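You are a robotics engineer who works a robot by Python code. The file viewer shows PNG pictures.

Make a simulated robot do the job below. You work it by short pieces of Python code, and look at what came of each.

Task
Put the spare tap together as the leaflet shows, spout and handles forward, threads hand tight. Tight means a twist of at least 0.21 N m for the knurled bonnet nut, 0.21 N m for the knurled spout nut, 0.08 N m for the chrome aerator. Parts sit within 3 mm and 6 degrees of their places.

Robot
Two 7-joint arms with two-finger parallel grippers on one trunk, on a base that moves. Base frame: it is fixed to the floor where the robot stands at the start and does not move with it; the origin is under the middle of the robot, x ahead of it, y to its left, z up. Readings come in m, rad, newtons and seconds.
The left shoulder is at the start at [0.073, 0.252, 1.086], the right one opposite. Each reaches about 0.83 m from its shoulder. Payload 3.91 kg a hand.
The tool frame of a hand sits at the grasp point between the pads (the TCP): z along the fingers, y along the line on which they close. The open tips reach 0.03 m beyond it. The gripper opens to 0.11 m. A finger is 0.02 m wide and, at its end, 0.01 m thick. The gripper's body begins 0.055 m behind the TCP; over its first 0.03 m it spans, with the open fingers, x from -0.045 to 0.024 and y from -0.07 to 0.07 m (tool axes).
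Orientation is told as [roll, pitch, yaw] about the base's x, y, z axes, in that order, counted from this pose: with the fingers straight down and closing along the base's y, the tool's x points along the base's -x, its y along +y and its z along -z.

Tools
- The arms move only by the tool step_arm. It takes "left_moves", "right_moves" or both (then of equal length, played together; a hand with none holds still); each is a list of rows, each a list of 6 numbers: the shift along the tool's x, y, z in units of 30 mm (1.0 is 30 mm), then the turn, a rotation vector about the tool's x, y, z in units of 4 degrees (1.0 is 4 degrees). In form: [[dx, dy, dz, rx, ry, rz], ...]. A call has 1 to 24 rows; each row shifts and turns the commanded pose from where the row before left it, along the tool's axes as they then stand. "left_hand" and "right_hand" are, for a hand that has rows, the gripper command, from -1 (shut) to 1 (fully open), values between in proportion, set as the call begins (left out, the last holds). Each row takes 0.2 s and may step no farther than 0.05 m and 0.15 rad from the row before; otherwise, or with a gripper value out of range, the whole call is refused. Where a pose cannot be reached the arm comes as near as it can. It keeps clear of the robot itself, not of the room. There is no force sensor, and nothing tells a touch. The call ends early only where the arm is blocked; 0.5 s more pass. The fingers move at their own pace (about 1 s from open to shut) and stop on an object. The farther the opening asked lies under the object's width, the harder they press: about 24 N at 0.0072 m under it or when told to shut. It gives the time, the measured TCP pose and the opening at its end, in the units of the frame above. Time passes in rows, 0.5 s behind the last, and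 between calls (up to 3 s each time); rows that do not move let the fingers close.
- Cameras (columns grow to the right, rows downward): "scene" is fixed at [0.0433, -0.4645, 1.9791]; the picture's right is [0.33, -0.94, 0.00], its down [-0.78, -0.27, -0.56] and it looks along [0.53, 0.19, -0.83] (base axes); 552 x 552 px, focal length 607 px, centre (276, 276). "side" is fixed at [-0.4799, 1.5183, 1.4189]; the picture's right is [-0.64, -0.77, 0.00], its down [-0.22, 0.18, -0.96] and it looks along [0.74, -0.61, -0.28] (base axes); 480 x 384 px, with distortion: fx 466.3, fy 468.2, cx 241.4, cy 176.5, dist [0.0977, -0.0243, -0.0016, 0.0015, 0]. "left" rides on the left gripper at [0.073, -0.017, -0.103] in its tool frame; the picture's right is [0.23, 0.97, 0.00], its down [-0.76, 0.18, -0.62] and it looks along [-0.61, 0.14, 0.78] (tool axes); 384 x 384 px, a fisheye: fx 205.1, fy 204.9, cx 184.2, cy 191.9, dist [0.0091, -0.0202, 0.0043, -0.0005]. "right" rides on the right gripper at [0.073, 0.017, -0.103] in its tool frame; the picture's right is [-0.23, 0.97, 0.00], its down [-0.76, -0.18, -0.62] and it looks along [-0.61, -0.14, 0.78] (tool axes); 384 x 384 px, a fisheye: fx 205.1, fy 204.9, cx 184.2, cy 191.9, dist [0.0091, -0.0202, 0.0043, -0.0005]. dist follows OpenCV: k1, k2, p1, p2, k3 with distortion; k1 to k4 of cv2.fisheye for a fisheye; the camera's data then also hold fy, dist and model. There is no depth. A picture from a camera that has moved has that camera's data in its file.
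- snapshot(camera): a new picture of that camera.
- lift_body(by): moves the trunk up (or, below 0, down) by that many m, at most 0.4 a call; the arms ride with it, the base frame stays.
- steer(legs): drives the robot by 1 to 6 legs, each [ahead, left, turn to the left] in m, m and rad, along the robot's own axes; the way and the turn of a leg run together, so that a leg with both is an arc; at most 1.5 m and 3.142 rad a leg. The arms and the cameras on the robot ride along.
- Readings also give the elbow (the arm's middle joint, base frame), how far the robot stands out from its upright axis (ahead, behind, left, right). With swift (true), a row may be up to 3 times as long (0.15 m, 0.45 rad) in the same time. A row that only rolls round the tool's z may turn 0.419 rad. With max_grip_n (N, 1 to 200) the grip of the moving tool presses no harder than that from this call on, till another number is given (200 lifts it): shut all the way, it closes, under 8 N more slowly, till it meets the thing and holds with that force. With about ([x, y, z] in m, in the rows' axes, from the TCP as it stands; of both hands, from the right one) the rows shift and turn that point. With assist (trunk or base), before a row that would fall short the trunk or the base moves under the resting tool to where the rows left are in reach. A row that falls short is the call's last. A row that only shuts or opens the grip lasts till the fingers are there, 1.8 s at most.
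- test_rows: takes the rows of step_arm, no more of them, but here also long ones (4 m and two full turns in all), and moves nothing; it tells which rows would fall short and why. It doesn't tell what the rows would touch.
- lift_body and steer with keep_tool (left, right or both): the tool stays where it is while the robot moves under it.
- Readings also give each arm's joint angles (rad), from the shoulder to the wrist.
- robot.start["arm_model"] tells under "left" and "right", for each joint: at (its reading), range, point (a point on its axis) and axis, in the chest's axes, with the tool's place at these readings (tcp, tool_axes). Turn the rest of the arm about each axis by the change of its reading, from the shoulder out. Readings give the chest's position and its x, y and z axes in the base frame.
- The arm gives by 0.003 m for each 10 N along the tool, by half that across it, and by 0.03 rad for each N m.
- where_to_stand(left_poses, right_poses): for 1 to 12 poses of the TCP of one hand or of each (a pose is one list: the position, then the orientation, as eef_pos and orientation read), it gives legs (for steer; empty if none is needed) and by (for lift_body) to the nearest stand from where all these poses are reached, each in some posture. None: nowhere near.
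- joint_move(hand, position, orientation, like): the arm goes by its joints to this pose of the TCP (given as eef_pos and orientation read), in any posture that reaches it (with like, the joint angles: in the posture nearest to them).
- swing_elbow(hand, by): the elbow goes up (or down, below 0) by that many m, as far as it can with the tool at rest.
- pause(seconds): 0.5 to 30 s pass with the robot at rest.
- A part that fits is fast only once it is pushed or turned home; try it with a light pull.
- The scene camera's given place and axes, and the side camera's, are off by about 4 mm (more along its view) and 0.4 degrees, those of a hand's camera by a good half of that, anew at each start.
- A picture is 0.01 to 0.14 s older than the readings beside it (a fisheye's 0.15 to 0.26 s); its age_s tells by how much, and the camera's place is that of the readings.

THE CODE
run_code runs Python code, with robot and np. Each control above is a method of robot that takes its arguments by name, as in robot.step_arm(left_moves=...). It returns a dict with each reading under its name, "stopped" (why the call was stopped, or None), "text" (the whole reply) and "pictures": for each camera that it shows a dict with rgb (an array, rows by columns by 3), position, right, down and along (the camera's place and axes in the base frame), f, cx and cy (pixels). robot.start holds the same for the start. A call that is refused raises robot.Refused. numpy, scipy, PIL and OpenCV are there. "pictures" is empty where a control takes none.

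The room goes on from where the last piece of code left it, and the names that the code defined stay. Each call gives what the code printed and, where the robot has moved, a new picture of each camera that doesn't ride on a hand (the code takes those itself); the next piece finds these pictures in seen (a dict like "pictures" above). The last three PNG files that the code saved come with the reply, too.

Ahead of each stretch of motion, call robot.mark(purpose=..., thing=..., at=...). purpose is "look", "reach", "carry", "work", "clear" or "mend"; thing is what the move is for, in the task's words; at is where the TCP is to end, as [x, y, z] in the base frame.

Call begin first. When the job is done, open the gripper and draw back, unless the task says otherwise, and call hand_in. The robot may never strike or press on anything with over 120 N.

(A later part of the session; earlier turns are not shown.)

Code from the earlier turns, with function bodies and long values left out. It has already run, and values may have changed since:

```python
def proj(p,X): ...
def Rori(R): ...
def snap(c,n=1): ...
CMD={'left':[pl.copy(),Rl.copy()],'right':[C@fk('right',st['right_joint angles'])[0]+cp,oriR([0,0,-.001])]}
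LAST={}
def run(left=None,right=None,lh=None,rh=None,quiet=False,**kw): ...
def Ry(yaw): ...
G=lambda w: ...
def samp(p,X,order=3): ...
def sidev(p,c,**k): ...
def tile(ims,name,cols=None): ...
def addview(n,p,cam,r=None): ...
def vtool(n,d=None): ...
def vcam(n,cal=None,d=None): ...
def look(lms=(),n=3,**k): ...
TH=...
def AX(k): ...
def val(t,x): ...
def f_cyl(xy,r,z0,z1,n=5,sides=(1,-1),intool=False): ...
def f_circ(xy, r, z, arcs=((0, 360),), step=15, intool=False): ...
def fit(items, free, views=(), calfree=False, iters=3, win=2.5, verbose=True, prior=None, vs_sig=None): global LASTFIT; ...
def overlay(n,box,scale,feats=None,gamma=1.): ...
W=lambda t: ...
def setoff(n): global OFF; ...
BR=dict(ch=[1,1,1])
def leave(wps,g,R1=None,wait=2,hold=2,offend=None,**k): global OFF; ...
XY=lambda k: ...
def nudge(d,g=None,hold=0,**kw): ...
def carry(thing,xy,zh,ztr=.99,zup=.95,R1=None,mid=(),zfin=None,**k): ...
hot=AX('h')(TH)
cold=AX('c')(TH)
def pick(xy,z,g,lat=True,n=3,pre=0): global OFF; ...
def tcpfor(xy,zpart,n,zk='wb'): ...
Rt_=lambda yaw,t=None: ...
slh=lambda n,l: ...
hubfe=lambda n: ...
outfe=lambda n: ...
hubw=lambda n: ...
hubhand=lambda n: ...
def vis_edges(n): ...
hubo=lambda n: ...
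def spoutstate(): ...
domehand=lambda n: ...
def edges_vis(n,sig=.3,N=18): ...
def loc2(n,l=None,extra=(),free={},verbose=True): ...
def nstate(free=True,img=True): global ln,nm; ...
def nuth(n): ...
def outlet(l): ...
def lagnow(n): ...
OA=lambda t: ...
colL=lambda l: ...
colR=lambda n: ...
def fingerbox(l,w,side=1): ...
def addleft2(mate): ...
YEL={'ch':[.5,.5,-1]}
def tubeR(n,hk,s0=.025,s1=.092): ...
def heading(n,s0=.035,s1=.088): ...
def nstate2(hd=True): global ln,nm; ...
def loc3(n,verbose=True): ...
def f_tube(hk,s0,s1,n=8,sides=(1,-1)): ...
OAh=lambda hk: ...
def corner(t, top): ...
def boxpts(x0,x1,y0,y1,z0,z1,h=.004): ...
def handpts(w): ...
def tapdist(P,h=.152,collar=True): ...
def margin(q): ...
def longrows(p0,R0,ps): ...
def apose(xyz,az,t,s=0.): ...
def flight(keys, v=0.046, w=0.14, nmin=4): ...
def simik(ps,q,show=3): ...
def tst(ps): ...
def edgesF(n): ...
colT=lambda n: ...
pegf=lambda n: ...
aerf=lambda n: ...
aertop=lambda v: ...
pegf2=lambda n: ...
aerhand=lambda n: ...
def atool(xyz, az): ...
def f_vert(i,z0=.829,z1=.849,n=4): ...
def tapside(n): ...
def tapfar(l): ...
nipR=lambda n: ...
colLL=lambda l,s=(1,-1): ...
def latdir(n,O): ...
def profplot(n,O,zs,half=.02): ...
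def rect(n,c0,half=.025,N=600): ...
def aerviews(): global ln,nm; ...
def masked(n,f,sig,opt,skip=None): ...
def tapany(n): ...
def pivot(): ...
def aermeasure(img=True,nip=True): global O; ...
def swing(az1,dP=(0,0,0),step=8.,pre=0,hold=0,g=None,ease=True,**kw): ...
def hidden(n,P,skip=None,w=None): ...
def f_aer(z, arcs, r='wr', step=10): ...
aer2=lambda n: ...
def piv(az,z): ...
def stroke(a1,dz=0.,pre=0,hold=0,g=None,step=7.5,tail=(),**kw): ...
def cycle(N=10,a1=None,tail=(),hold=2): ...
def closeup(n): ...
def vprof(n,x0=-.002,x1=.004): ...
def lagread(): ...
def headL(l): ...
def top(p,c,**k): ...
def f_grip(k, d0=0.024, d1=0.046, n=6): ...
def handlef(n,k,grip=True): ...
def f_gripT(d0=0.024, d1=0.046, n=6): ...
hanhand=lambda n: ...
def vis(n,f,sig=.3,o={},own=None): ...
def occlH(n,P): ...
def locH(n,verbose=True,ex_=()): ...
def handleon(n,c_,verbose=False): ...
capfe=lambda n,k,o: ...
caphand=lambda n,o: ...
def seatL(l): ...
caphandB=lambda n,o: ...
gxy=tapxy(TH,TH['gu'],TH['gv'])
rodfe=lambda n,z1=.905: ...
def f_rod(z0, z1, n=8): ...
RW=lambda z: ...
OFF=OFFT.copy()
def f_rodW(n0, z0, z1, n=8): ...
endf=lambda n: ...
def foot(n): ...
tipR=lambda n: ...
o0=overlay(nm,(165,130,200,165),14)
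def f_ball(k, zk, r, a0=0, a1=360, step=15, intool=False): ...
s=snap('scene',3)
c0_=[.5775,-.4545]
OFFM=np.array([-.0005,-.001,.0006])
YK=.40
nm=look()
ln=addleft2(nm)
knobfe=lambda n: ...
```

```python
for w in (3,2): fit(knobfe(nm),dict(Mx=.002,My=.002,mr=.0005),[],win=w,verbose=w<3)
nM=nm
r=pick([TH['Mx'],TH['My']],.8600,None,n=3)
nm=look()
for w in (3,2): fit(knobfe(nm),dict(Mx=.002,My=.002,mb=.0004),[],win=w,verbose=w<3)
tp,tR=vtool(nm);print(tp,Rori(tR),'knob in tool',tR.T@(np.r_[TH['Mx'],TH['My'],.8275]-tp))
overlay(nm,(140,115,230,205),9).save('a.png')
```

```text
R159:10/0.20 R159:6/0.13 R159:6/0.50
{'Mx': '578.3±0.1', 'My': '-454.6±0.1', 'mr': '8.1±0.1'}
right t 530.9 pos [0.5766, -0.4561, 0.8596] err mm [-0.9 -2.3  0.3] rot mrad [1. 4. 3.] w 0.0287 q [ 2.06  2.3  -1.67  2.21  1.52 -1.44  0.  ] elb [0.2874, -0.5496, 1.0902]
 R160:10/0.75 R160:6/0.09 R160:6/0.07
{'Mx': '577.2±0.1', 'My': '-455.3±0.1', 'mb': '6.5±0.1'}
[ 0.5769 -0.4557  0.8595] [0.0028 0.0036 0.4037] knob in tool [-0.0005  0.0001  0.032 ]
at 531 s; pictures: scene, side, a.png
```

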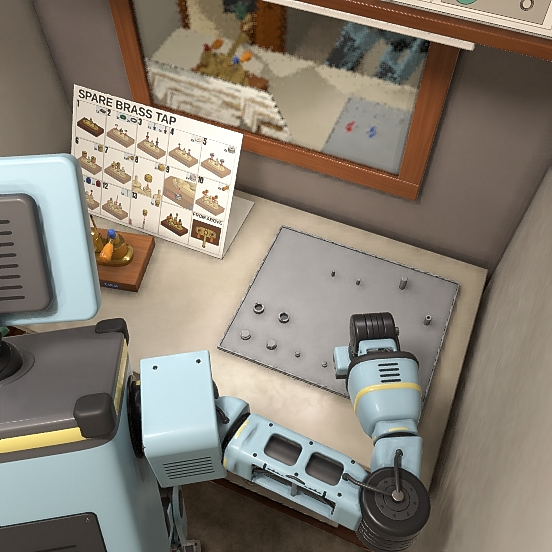

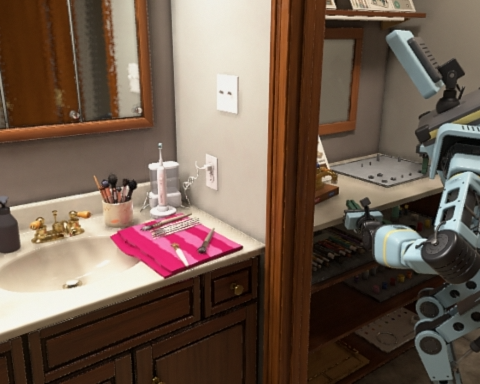

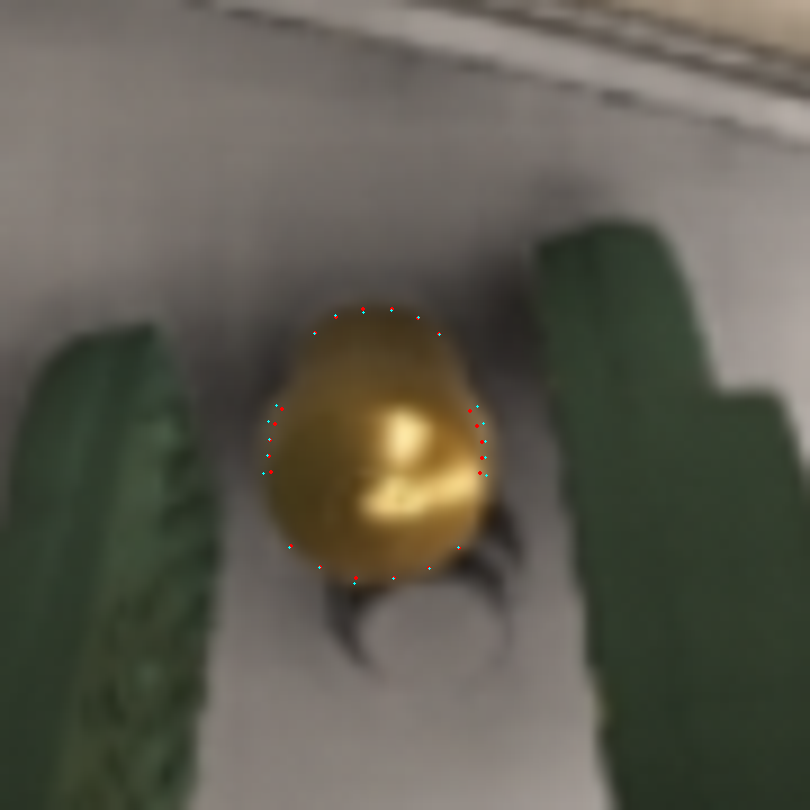

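```python
TH.update(Px=TH['Mx']+.0155,Py=TH['My']+.008)
for w in (5,3,2): fit([(nm,f_circ(XY('P'),'Pr','Pz',[(-75,75)]),.3,BR)],dict(Px=.003,Py=.003),[],win=w,verbose=w<3)
pt_=tR.T@(np.r_[TH['Px'],TH['Py'],.8355]-tp);print('peg in tool',pt_,'corner gap',np.hypot(abs(pt_[0])-.01,.009-abs(pt_[1]))-TH['Pr2'])
overlay(nm,(140,115,230,205),9,feats=[f_circ(XY('P'),'Pr','Pz'),f_circ(XY('P'),'Pr2','Pz2')],gamma=.7).save('a.png')
```

```text
R160:11/0.15
{'Px': '594.9±0.1', 'Py': '-447.8±0.1'}
peg in tool [-0.0197  0.0001  0.0239] corner gap 0.0050076734984657156
at 531 s; pictures: a.png
```

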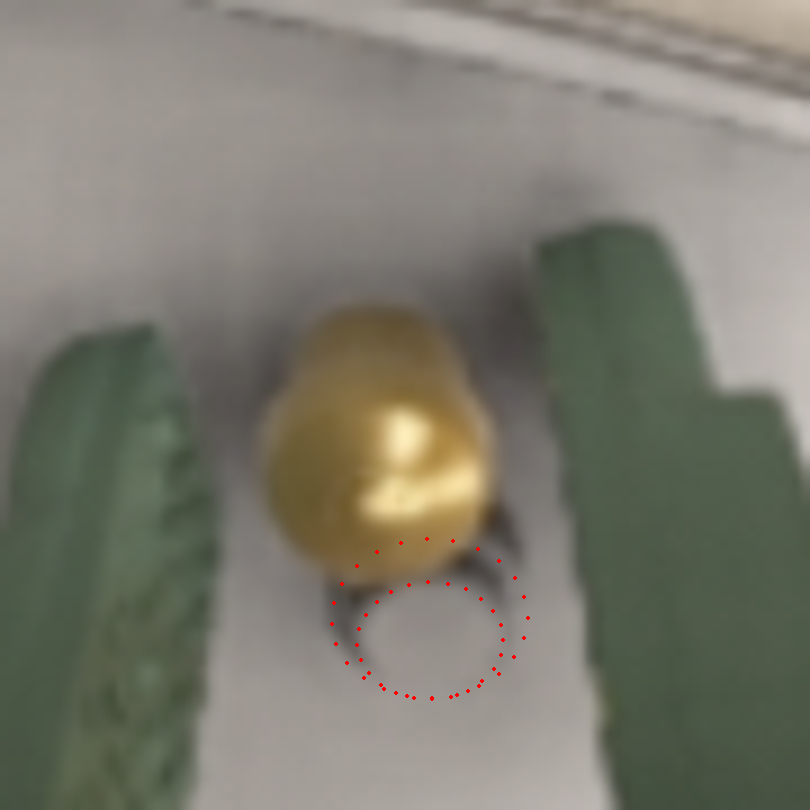

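```python
nb=nm
r=nudge([0,0,0],g=-1,hold=1,max_grip_n=22)
nm=look();nGM=nm
TH.update(wx=-.0005,wy=0,wb=.032,wtx=0.,wty=0.,wb2=.0316,ws=.032-.0171,wm=.032-.0127,mr=.0087)
knobhand=lambda n:[(n,f_circ(W,'mb','wb2',[(-50,50)],step=20,intool=True),.3,YEL),(n,f_circ(W,'ms','ws',[(130,230)],step=20,intool=True),.3,YEL)]
fit(knobhand(nm),dict(wx=.002,wy=.001),[],win=3)
tile([overlay(nb,(140,115,230,205),9,feats=[],gamma=.8),overlay(nm,(140,115,230,205),9,gamma=.8)],'a.png')
```

```text
right t 531.7 pos [0.5766, -0.456, 0.8596] err mm [-0.9 -2.2  0.3] rot mrad [1. 4. 3.] w 0.0163 q [ 2.06  2.3  -1.67  2.21  1.52 -1.44  0.  ] elb [0.2874, -0.5496, 1.0902]
 R161:6/0.22 R161:5/0.11
{'wx': '-0.4±0.1', 'wy': '0.3±0.2'}
at 532 s; pictures: scene, side, a.png
```

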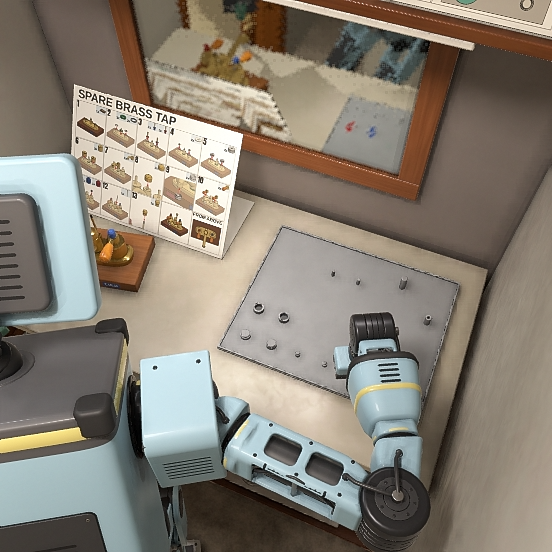

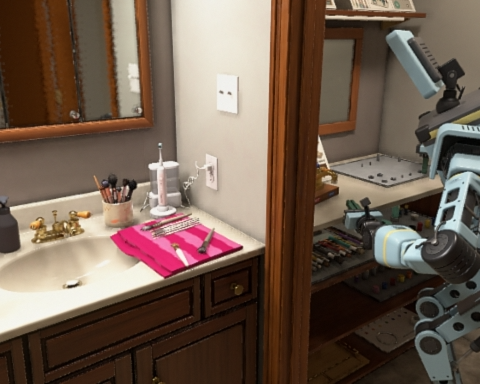

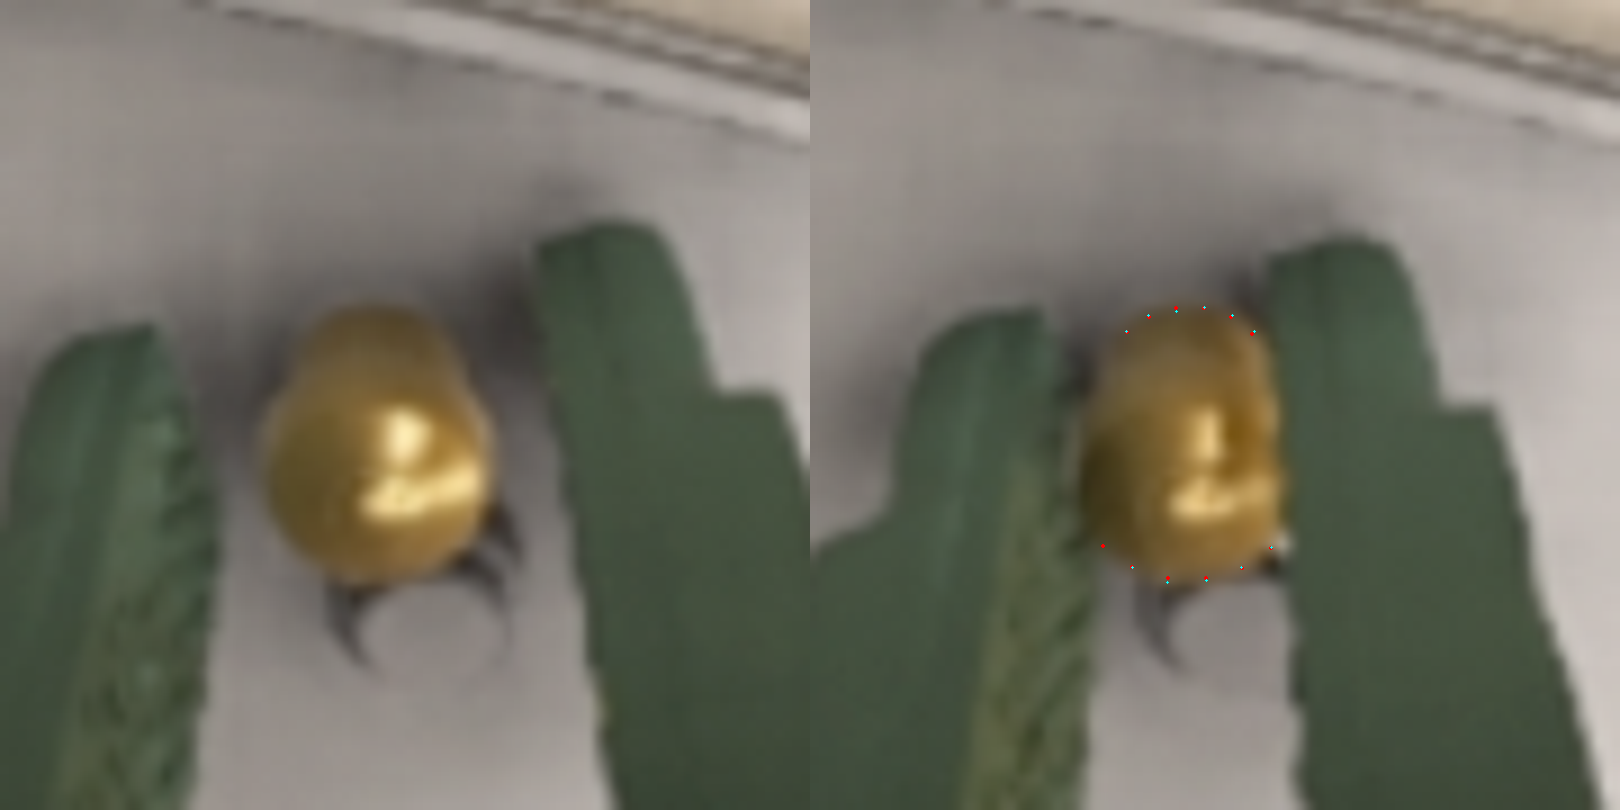

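```python
TH['wy']=.0001;RH=Ry(YK);tip=np.array([TH['Gx'],TH['Gy']])
tH=np.r_[tip,0]-RH@[TH['wx'],TH['wy'],0]
OFFT=np.array([.0003,-.0013,.0012])
r=carry('gold knob',tH[:2],TH['Gz']+TH['wb']+.0045,ztr=1.025,zup=.96,R1=RH,mid=[[.68,-.1,1.02]],zfin=.987,hold=3)
nm=look();ln=addleft2(nm)
fit(knobhand(nm),dict(wx=.002),[],win=3)
locH(nm);seatL(ln);print('tip',tip,TH['Gz'])
o1=overlay(nm,(60,0,360,250),3);o2=overlay(nm,(140,110,230,185),10,feats=[f_cyl(XY('G'),'qr3',.93,.9614,n=8)],gamma=.7)
tile([o1,o2,sidev(vcam(ln),[*tip,.965],half=.025,N=750,gamma=.8),sidev(vcam(nm),[*tip,.96],half=.025,N=750,gamma=.7)],'a.png',2)
```

```text
right t 536.4 pos [0.7102, 0.1958, 0.9953] err mm [ 0.1 -0.5 -1.4] rot mrad [1. 4. 3.] w 0.0163 q [ 2.2   0.22 -1.43  1.17  1.6  -1.76  1.05] elb [0.6431, -0.1043, 1.1308]
 R162:6/0.22 R162:4/0.33
{'wx': '-0.6±0.1'}
 R162:6/0.14 R162:18/0.11 R162:13/0.12 R162:18/0.12
{}
R162 [-0.7 -0.8  1.5  0.  -0.2  1.8]
R162 tool [0.7094 0.1954 0.9965] [0.0017 0.0026 0.4057] part bottom [0.7098 0.1957 0.9645] true-cmd [-0.7 -0.9 -0.2]
tip [0.7108 0.1953] 0.9614407244785486
at 536 s; pictures: scene, side, a.png
```

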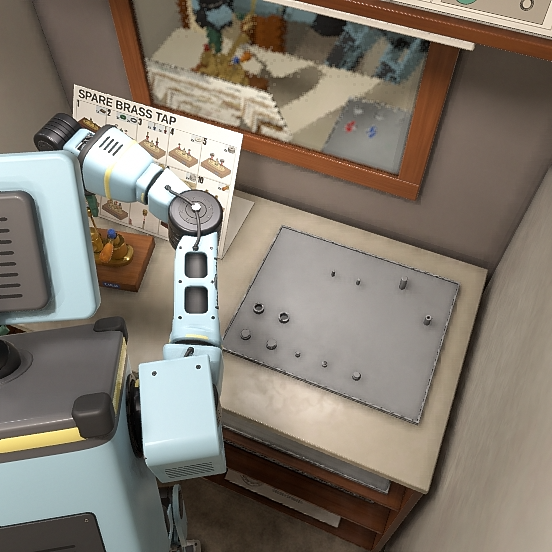

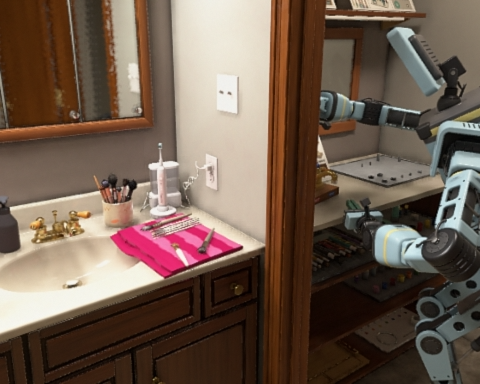

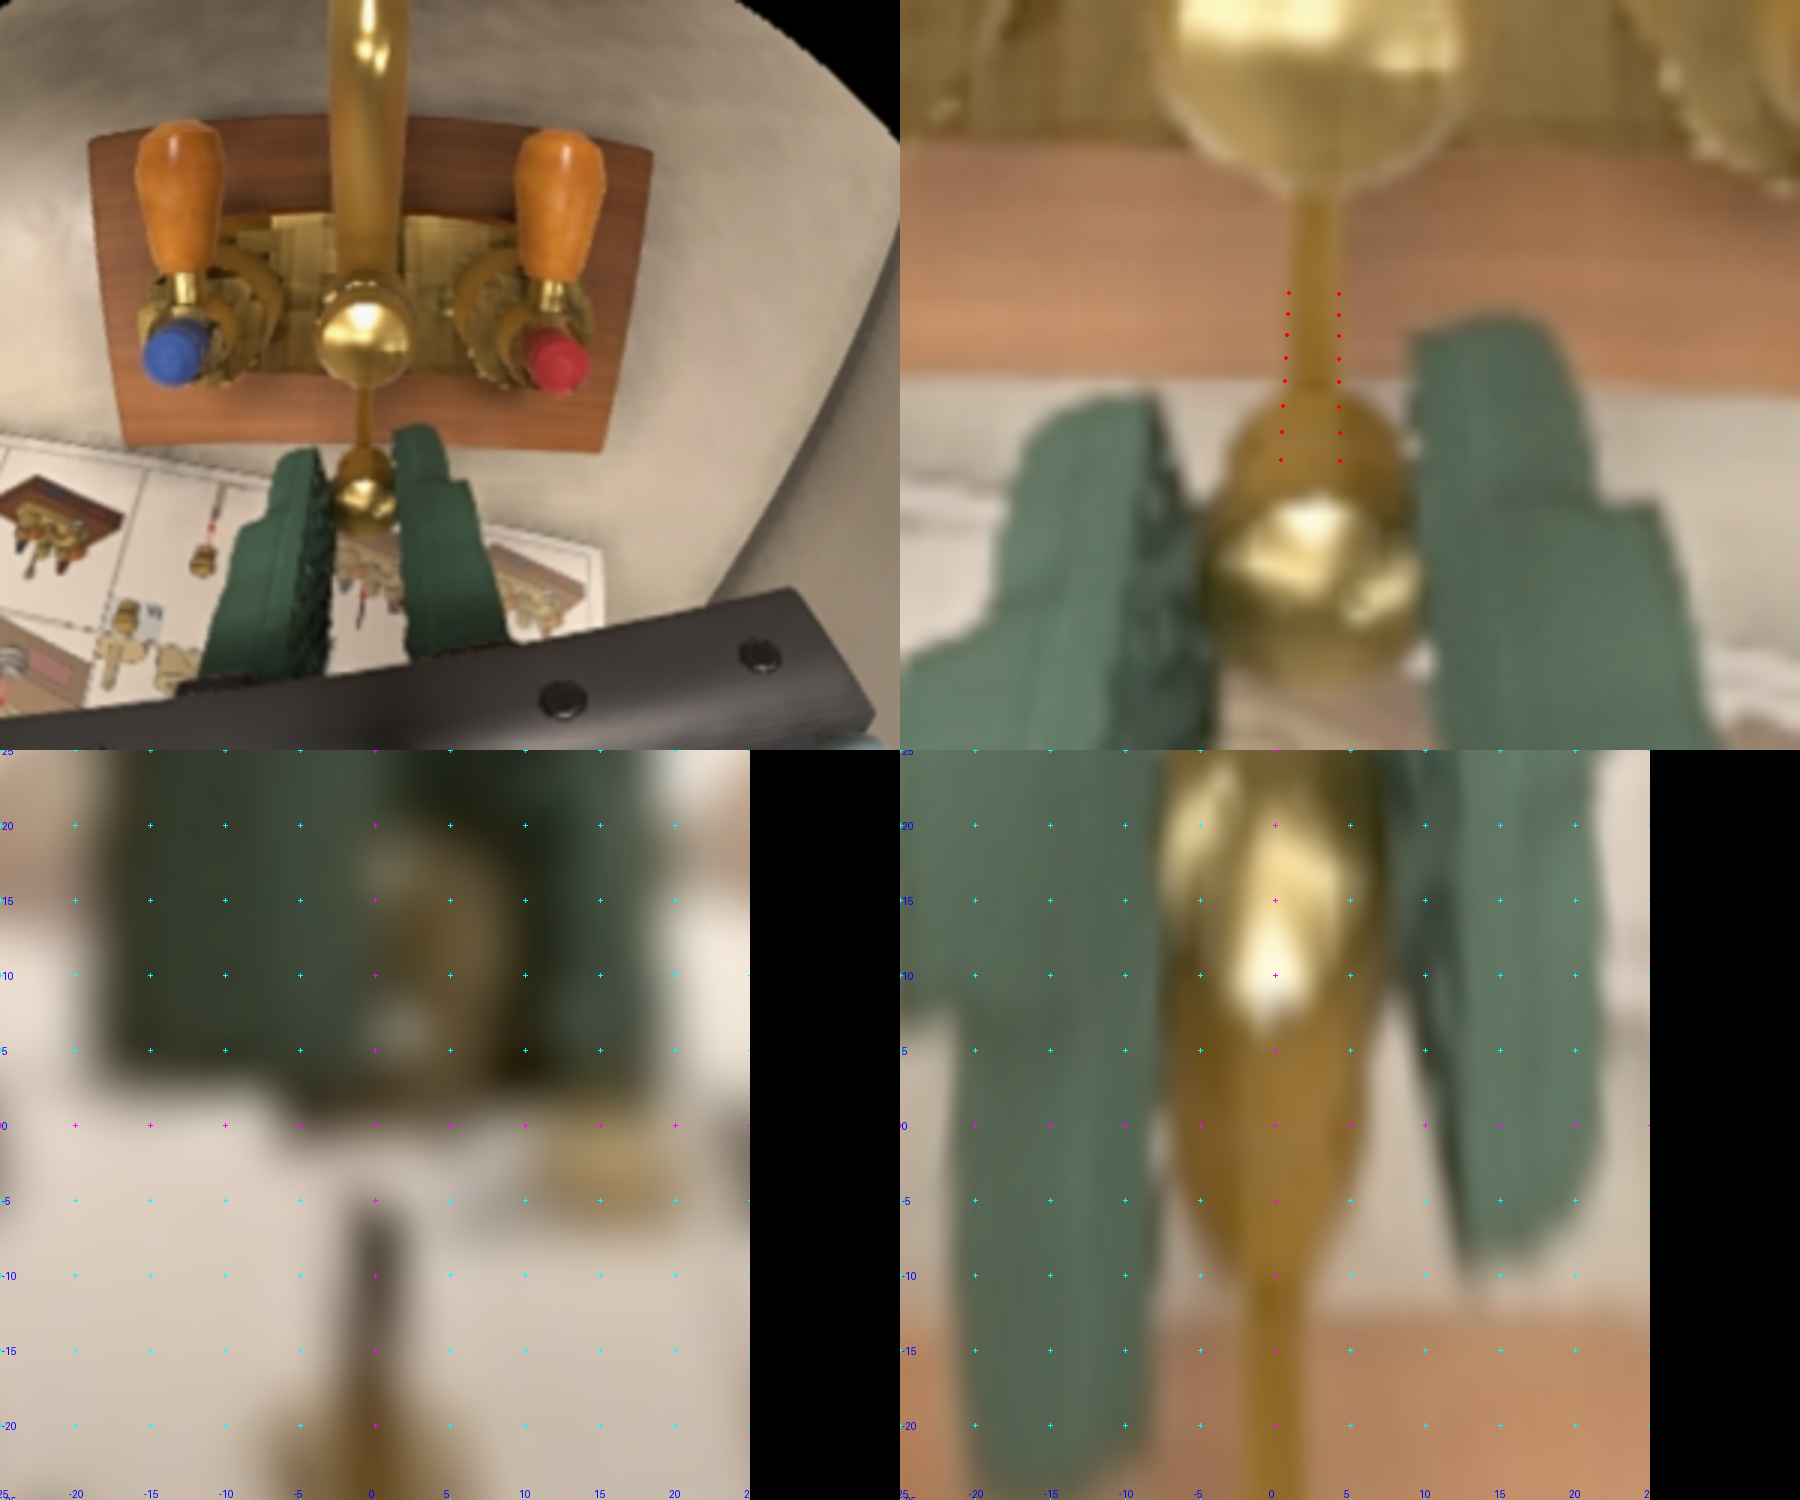

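```python
print('cold',handleon(nm,cold),'hot',handleon(nm,hot));TH['ahh']=.0197;print('spout',heading(nm));nTop=nm
setoff(nm);e0=LAST['right_eef_pos'][2]-CMD['right'][0][2]
tg=tcpfor(tip,TH['Gz'],nm)
ps=[(tg+[0,0,h]-OFF,RH) for h in (.002,.001,-.0003,-.0017,-.003)];r=run(right=ps+ps[-1:]*2)
nb=nm;nm=look();ln=addleft2(nm);fit(knobhand(nm),dict(wx=.002),[],win=3);locH(nm);seatL(ln)
tile([overlay(nm,(150,115,220,185),10,feats=[f_cyl(XY('G'),'qr3',.93,.9614,n=8)],gamma=.7),sidev(vcam(ln),[*tip,.965],half=.025,N=700,gamma=.8)],'a.png')
```

```text
cold 0.1474 hot 0.1393
spout 0.1644
right t 537.9 pos [0.7117, 0.1963, 0.9909] err mm [0.5 0.5 0.2] rot mrad [1. 4. 3.] w 0.0163 q [ 2.19  0.22 -1.44  1.17  1.6  -1.75  1.04] elb [0.6442, -0.1009, 1.1258]
 R163:4/0.21 R163:5/0.33
{'wx': '-0.6±0.1'}
 R163:6/0.19 R163:18/0.12 R163:12/0.14 R163:18/0.18
{}
R163 [-0.1 -1.1  1.2 -0.2 -0.2  1.9]
R163 tool [0.7114 0.1948 0.9912] [0.002  0.0037 0.4055] part bottom [0.7118 0.1951 0.9592] true-cmd [ 0.2 -1.   0.6]
at 538 s; pictures: scene, side, a.png
```

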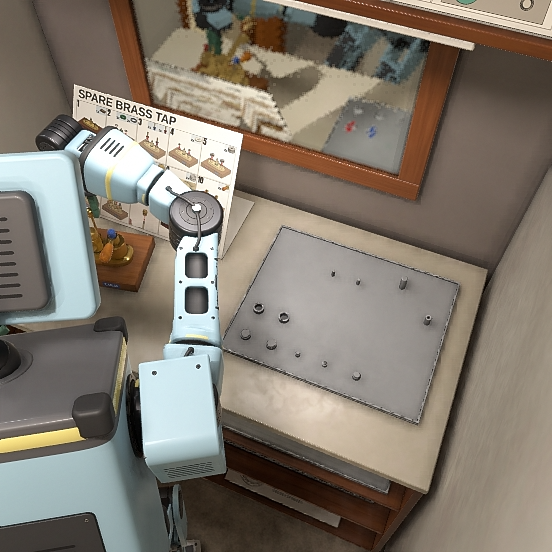

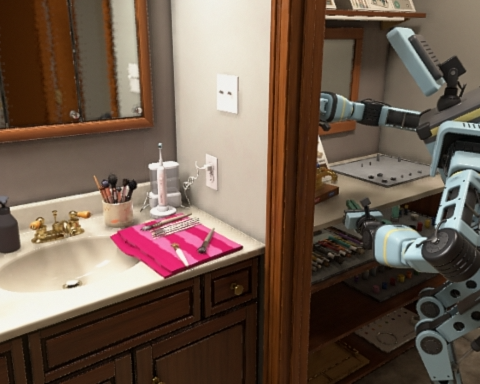

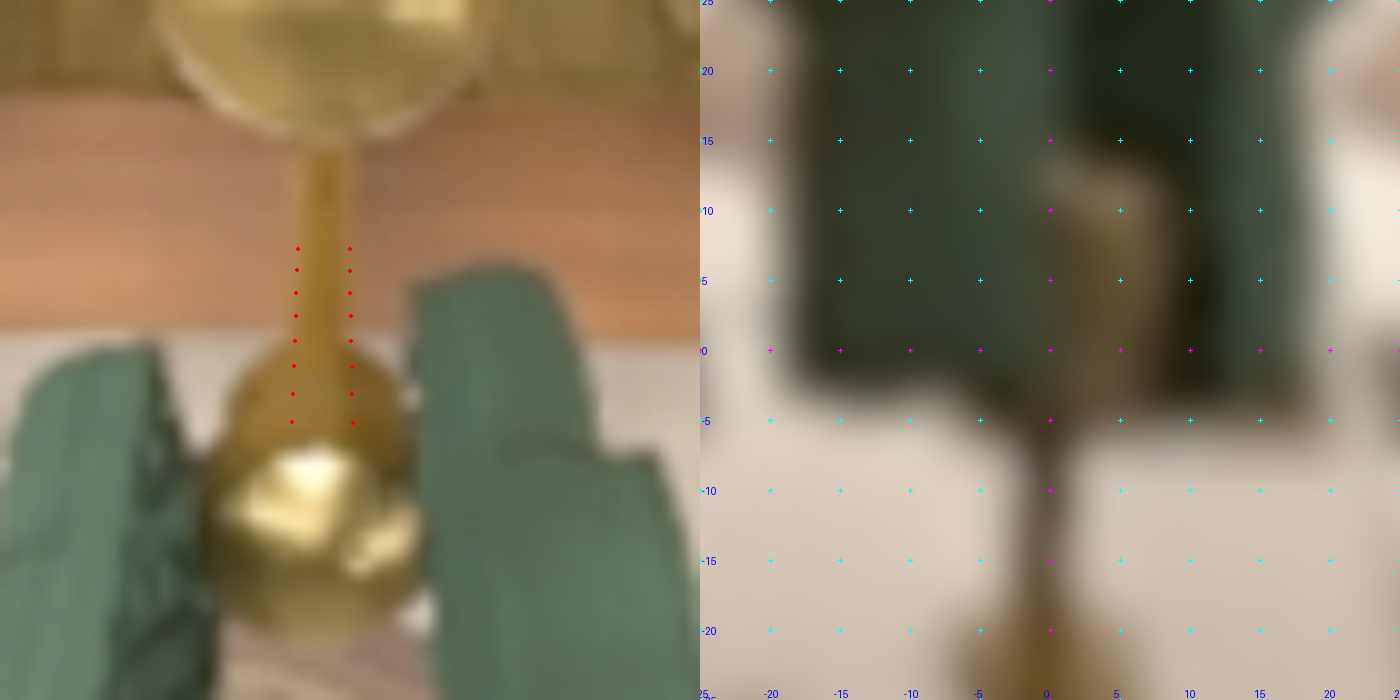

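```python
zc=CMD['right'][0].copy()
ps=[(zc+[-.0008,.0001,-h],RH) for h in (.0007,.002,.003)];r=run(right=ps+ps[-1:]*2)
nb=nm;nm=look();ln=addleft2(nm);fit(knobhand(nm),dict(wx=.002),[],win=3);locH(nm);seatL(ln)
tile([overlay(nm,(150,115,220,185),10,feats=[f_cyl(XY('G'),'qr3',.93,.9614,n=8)],gamma=.7),sidev(vcam(ln),[*tip,.965],half=.025,N=700,gamma=.8)],'a.png')
```

```text
right t 539.0 pos [0.7105, 0.1944, 0.9885] err mm [ 0.1 -1.5  0.8] rot mrad [1. 4. 3.] w 0.0163 q [ 2.19  0.23 -1.44  1.17  1.59 -1.74  1.05] elb [0.6468, -0.1015, 1.1253]
 R164:3/0.53 R164:4/0.11
{'wx': '-0.5±0.1'}
 R164:6/0.22 R164:18/0.16 R164:10/0.07 R164:18/0.17
{}
R164 [-0.1 -0.1  0.6  0.   0.3  1.6]
R164 tool [0.7103 0.1945 0.9883] [0.0022 0.0038 0.4055] part bottom [0.7106 0.1948 0.9563] true-cmd [-0.1 -1.4  0.6]
at 539 s; pictures: scene, side, a.png
```

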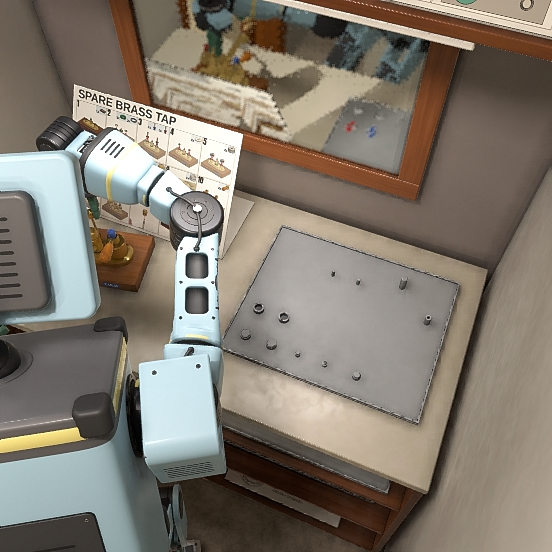

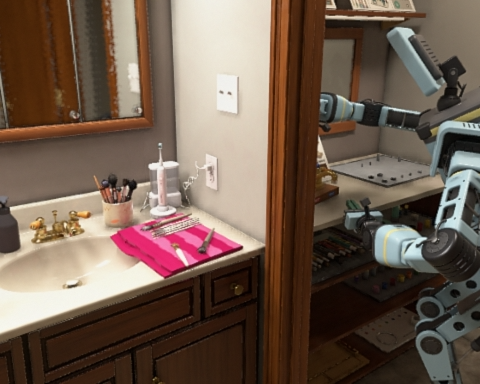

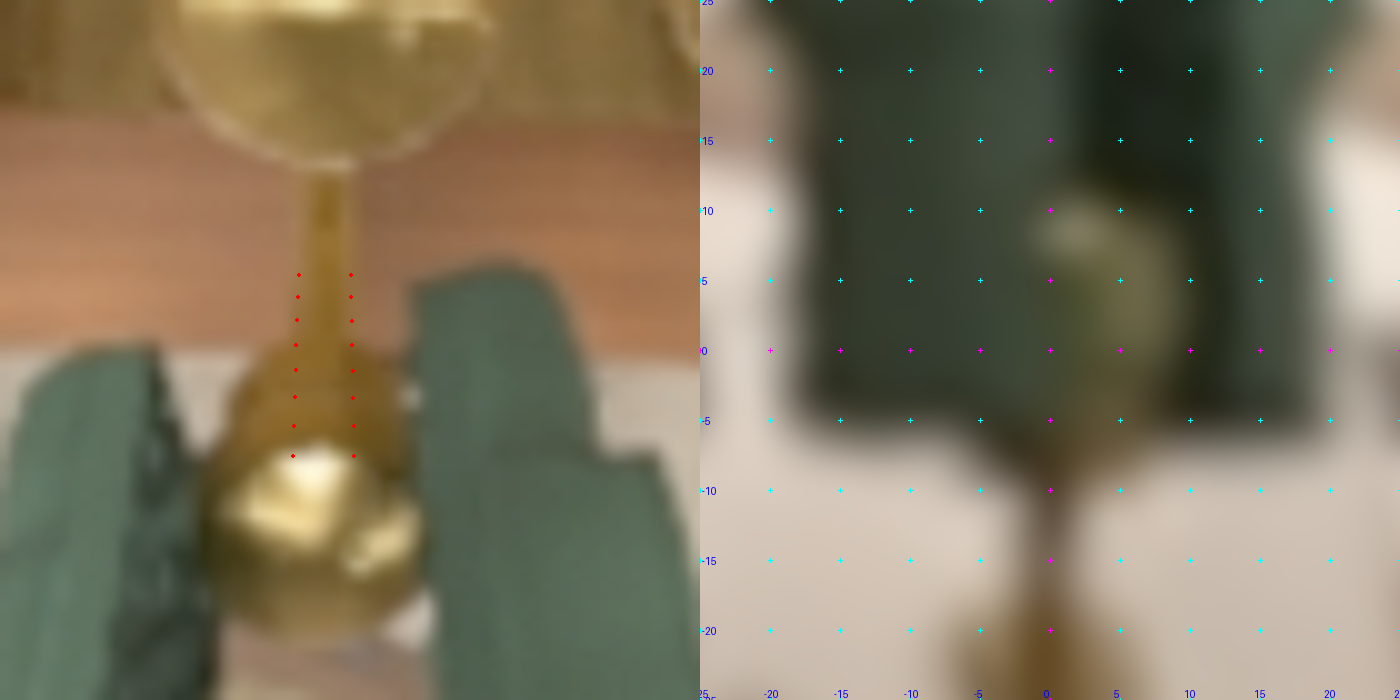

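```python
robot.mark(purpose='work',thing='gold knob',at=[float(tip[0]),float(tip[1]),.986])
zc=CMD['right'][0].copy()+[.0001,.0002,0]
ps=[(zc-[0,0,h],RH) for h in (.0015,.003,.005,.007)];r=run(right=ps+ps[-1:]*2)
nb=nm;nm=look();ln=addleft2(nm);fit(knobhand(nm),dict(wx=.002),[],win=3);locH(nm);seatL(ln)
tile([overlay(nm,(150,115,220,185),10,feats=[f_cyl(XY('G'),'qr3',.93,.9614,n=8)],gamma=.7),sidev(vcam(ln),[*tip,.965],half=.025,N=700,gamma=.8)],'a.png')
```

```text
right t 540.3 pos [0.7101, 0.1946, 0.9843] err mm [-0.4 -1.5  3.6] rot mrad [4. 2. 3.] w 0.0163 q [ 2.18  0.23 -1.44  1.18  1.59 -1.74  1.05] elb [0.6457, -0.1019, 1.1221]
 R165:3/0.57 R165:5/0.16
{'wx': '-0.3±0.1'}
 R165:6/0.13 R165:18/0.15 R165:10/0.18 R165:18/0.14
{}
R165 [-0.5 -0.2  1.6  0.2 -0.1  2.3]
R165 tool [0.7099 0.1945 0.9854] [0.0046 0.0002 0.4061] part bottom [0.71   0.1948 0.9534] true-cmd [-0.6 -1.7  4.7]
at 540 s; pictures: scene, side, a.png
```

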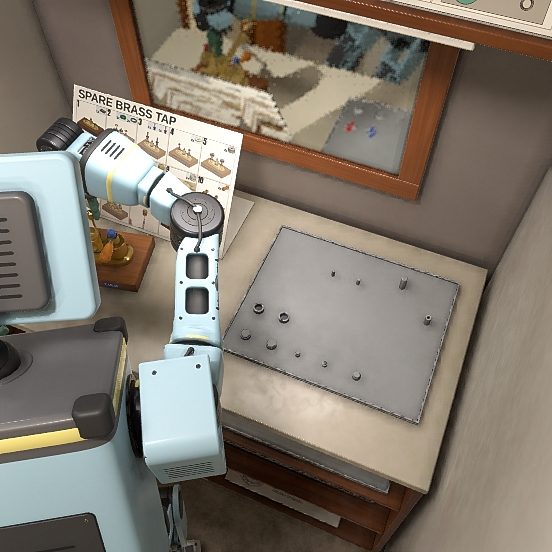

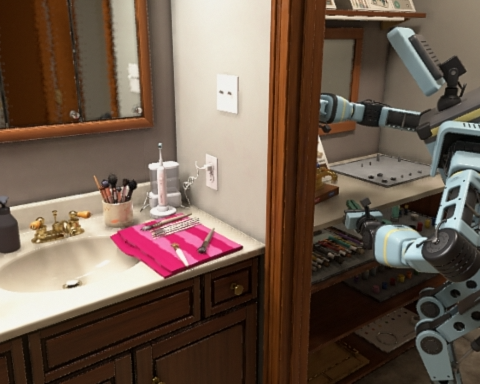

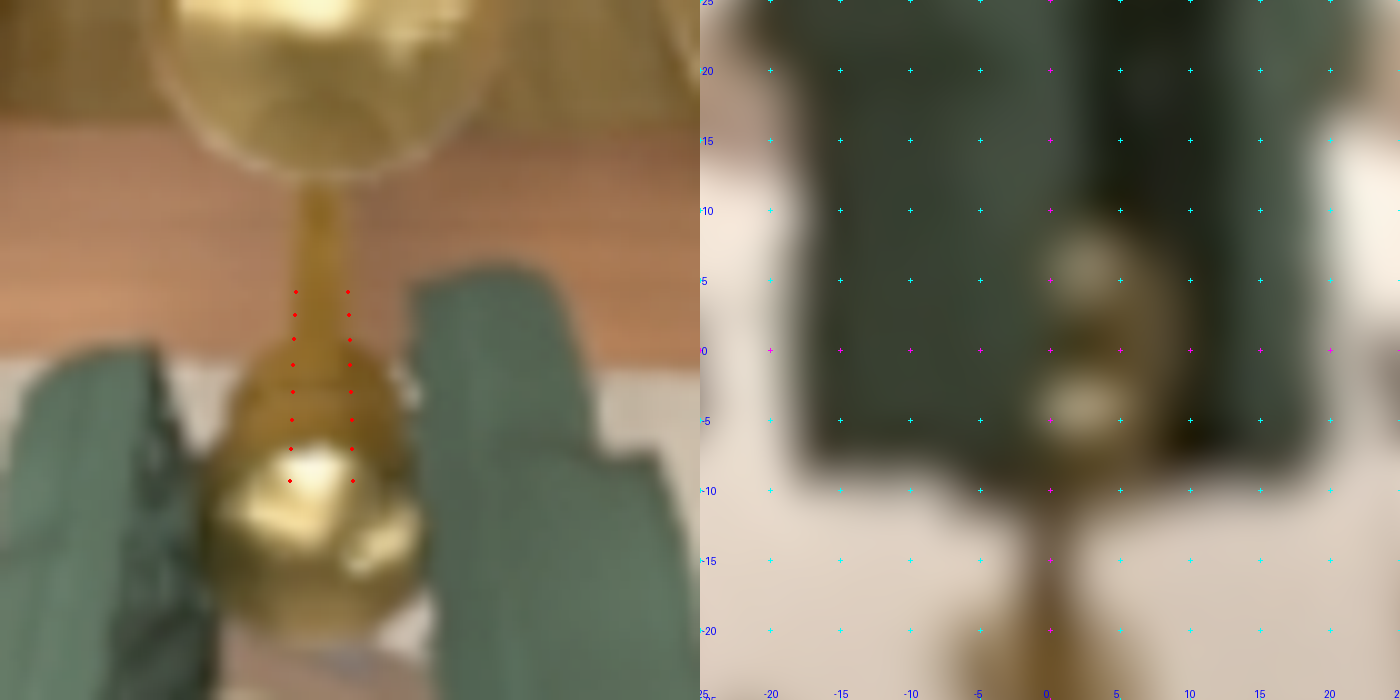

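```python
lfree='L164';nP=nm;lP=ln
r=nudge([.0003,.0002,-.002],hold=2)
nm=look();locH(nm);give=vtool(nm)[0][2]-CMD['right'][0][2]-.0006;print('give',give)
zp=CMD['right'][0].copy()
ps=[(zp+[0,0,h],RH) for h in (give*.8,give+.003)];r=run(right=ps+ps[-1:]*2)
nm=look();ln=addleft2(nm);locH(nm);seatL(ln)
tile([sidev(vcam(l),[*tip,.955],half=.02,N=600,gamma=.8) for l in (lfree,lP,ln)],'a.png')
for l in (lfree,lP,ln):
    cv=vcam(l);print(l,[np.round(samp(cv,np.array([[[tip[0],tip[1],z]]]))[0,0]).astype(int).tolist() for z in (.955,.9535,.952,.9505,.949)])
```

```text
right t 541.0 pos [0.7112, 0.1944, 0.9845] err mm [ 0.4 -1.9  5.8] rot mrad [4. 2. 3.] w 0.0163 q [ 2.18  0.23 -1.44  1.18  1.59 -1.74  1.05] elb [0.6472, -0.1046, 1.1228]
 R166:6/0.32 R166:18/0.07 R166:10/0.14 R166:18/0.22
{}
R166 [-0.4  0.4  1.3  0.2  0.2  1.8]
R166 tool [0.7105 0.1949 0.9854] [0.0046 0.0009 0.4053] part bottom [0.7106 0.1952 0.9534] true-cmd [-0.3 -1.4  6.7]
give 0.006120499097306432
right t 541.9 pos [0.7116, 0.1957, 0.9881] err mm [ 0.8 -0.6  0.3] rot mrad [0. 4. 5.] w 0.0163 q [ 2.19  0.22 -1.43  1.17  1.59 -1.75  1.05] elb [0.645, -0.1042, 1.1237]
 R167:6/0.14 R167:18/0.10 R167:10/0.08 R167:18/0.14
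{}
R167 [-0.6  0.3  0.5  0.2  0.   1.2]
R167 tool [0.7106 0.1949 0.9877] [0.0021 0.0043 0.4057] part bottom [0.7107 0.1951 0.9557] true-cmd [-0.1 -1.4 -0.1]
L164 [[64, 49, 33], [77, 61, 46], [87, 71, 55], [98, 81, 63], [100, 82, 62]]
L165 [[54, 42, 23], [69, 55, 35], [87, 71, 51], [95, 78, 58], [94, 74, 53]]
L167 [[74, 57, 38], [89, 71, 53], [100, 83, 63], [103, 85, 66], [98, 79, 58]]
at 542 s; pictures: scene, side, a.png
```

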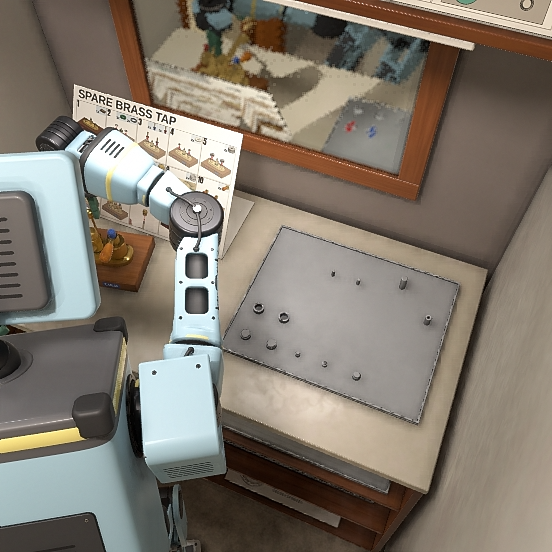

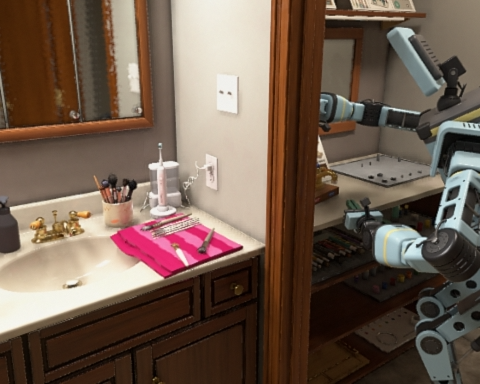

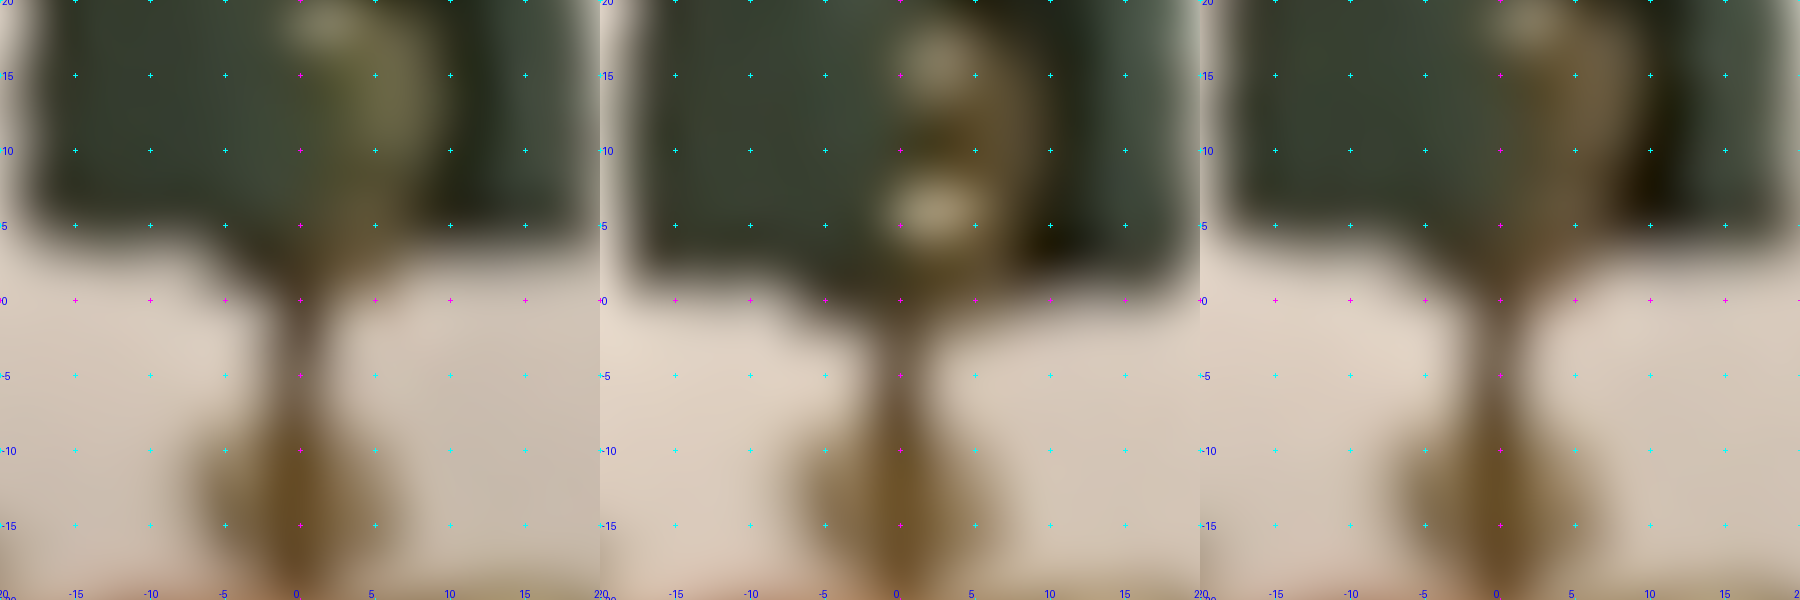

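```python
r=nudge([0,0,.004],hold=3)
nm=look();ln=addleft2(nm);locH(nm);seatL(ln)
tile([sidev(vcam(l),[*tip,.955],half=.02,N=600,gamma=.8) for l in ('L163',ln,'L162')],'a.png')
for l in ('L163',ln,'L162'):
    cv=vcam(l);bg=samp(cv,np.array([[[tip[0]+.003,tip[1]+.008,.952]]]))[0,0];print(l,[np.round(samp(cv,np.array([[[tip[0],tip[1],z]]]))[0,0]/bg*200).astype(int).tolist() for z in (.958,.9565,.955,.9535,.952,.9505)])
```

```text
right t 542.8 pos [0.7101, 0.1944, 0.9908] err mm [-0.7 -1.9 -1. ] rot mrad [0. 4. 5.] w 0.0163 q [ 2.19  0.22 -1.43  1.17  1.59 -1.75  1.04] elb [0.6465, -0.1036, 1.1246]
 R168:6/0.17 R168:18/0.09 R168:12/0.16 R168:18/0.16
{}
R168 [-0.   0.2  1.2  0.   0.2  2.3]
R168 tool [0.7108 0.195  0.9923] [0.0014 0.0036 0.4055] part bottom [0.7109 0.1952 0.9603] true-cmd [-0.  -1.3  0.5]
L163 [[52, 47, 37], [65, 59, 52], [70, 64, 58], [74, 68, 60], [83, 76, 68], [88, 80, 69]]
L168 [[93, 83, 66], [97, 87, 71], [97, 85, 70], [98, 87, 71], [103, 92, 77], [106, 96, 80]]
L162 [[85, 81, 75], [69, 65, 58], [67, 63, 55], [72, 66, 58], [79, 71, 63], [85, 76, 66]]
at 543 s; pictures: scene, side, a.png
```

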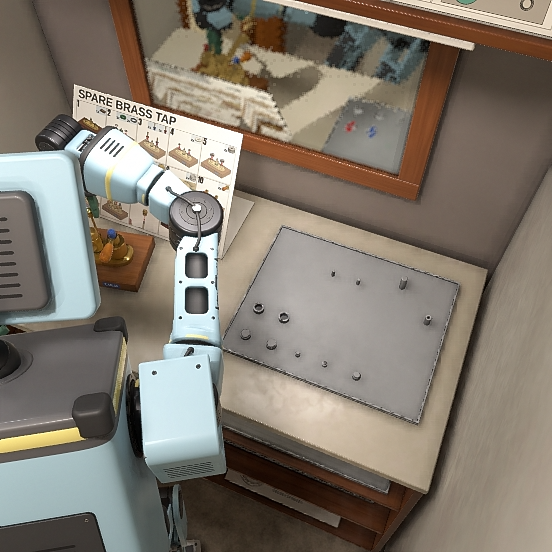

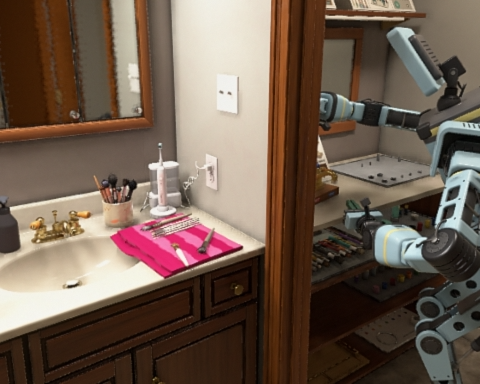

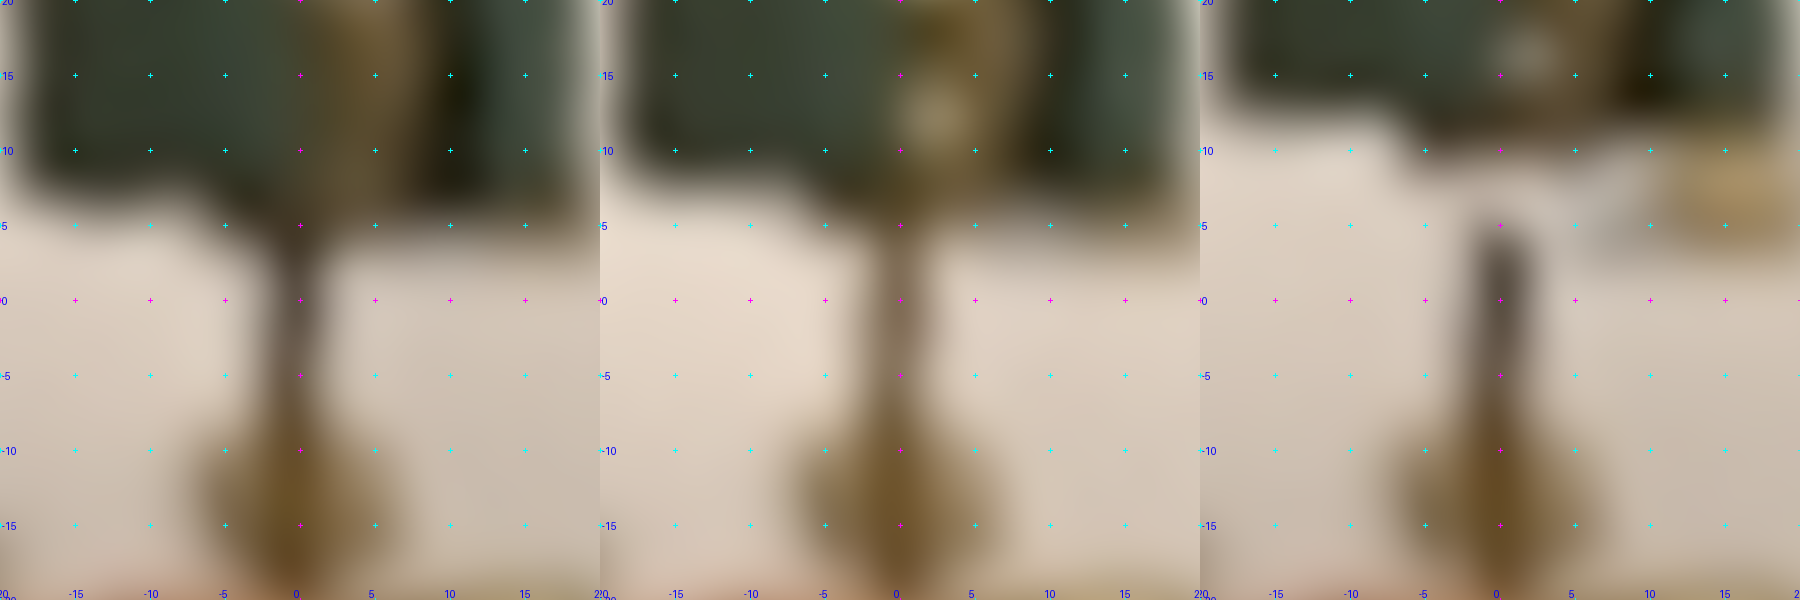

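```python
zc=CMD['right'][0].copy()+[.0002,0,0]
ps=[(zc-[0,0,h],RH) for h in (.002,.0045,.0065,.0078)];r=run(right=ps+ps[-1:]*2)
nm=look();ln=addleft2(nm);locH(nm);seatL(ln)
tile([overlay(nm,(150,115,220,185),10,feats=[f_cyl(AX('g'),'qr3',.915,.95,n=8)],gamma=.7),sidev(vcam(ln),[*gxy,.955],half=.025,N=700,gamma=.8)],'a.png')
```

```text
right t 544.1 pos [0.71, 0.1953, 0.9853] err mm [-1.  -1.   1.3] rot mrad [1. 4. 5.] w 0.0163 q [ 2.18  0.22 -1.43  1.17  1.58 -1.74  1.05] elb [0.6444, -0.1044, 1.1221]
 R169:6/0.20 R169:18/0.19 R169:10/0.13 R169:18/0.12
{}
R169 [-0.2  0.1  0.6  0.3 -0.7  1.5]
R169 tool [0.7104 0.1953 0.9856] [0.0021 0.003  0.4068] part bottom [0.7105 0.1955 0.9536] true-cmd [-0.6 -1.1  1.6]
at 544 s; pictures: scene, side, a.png
```

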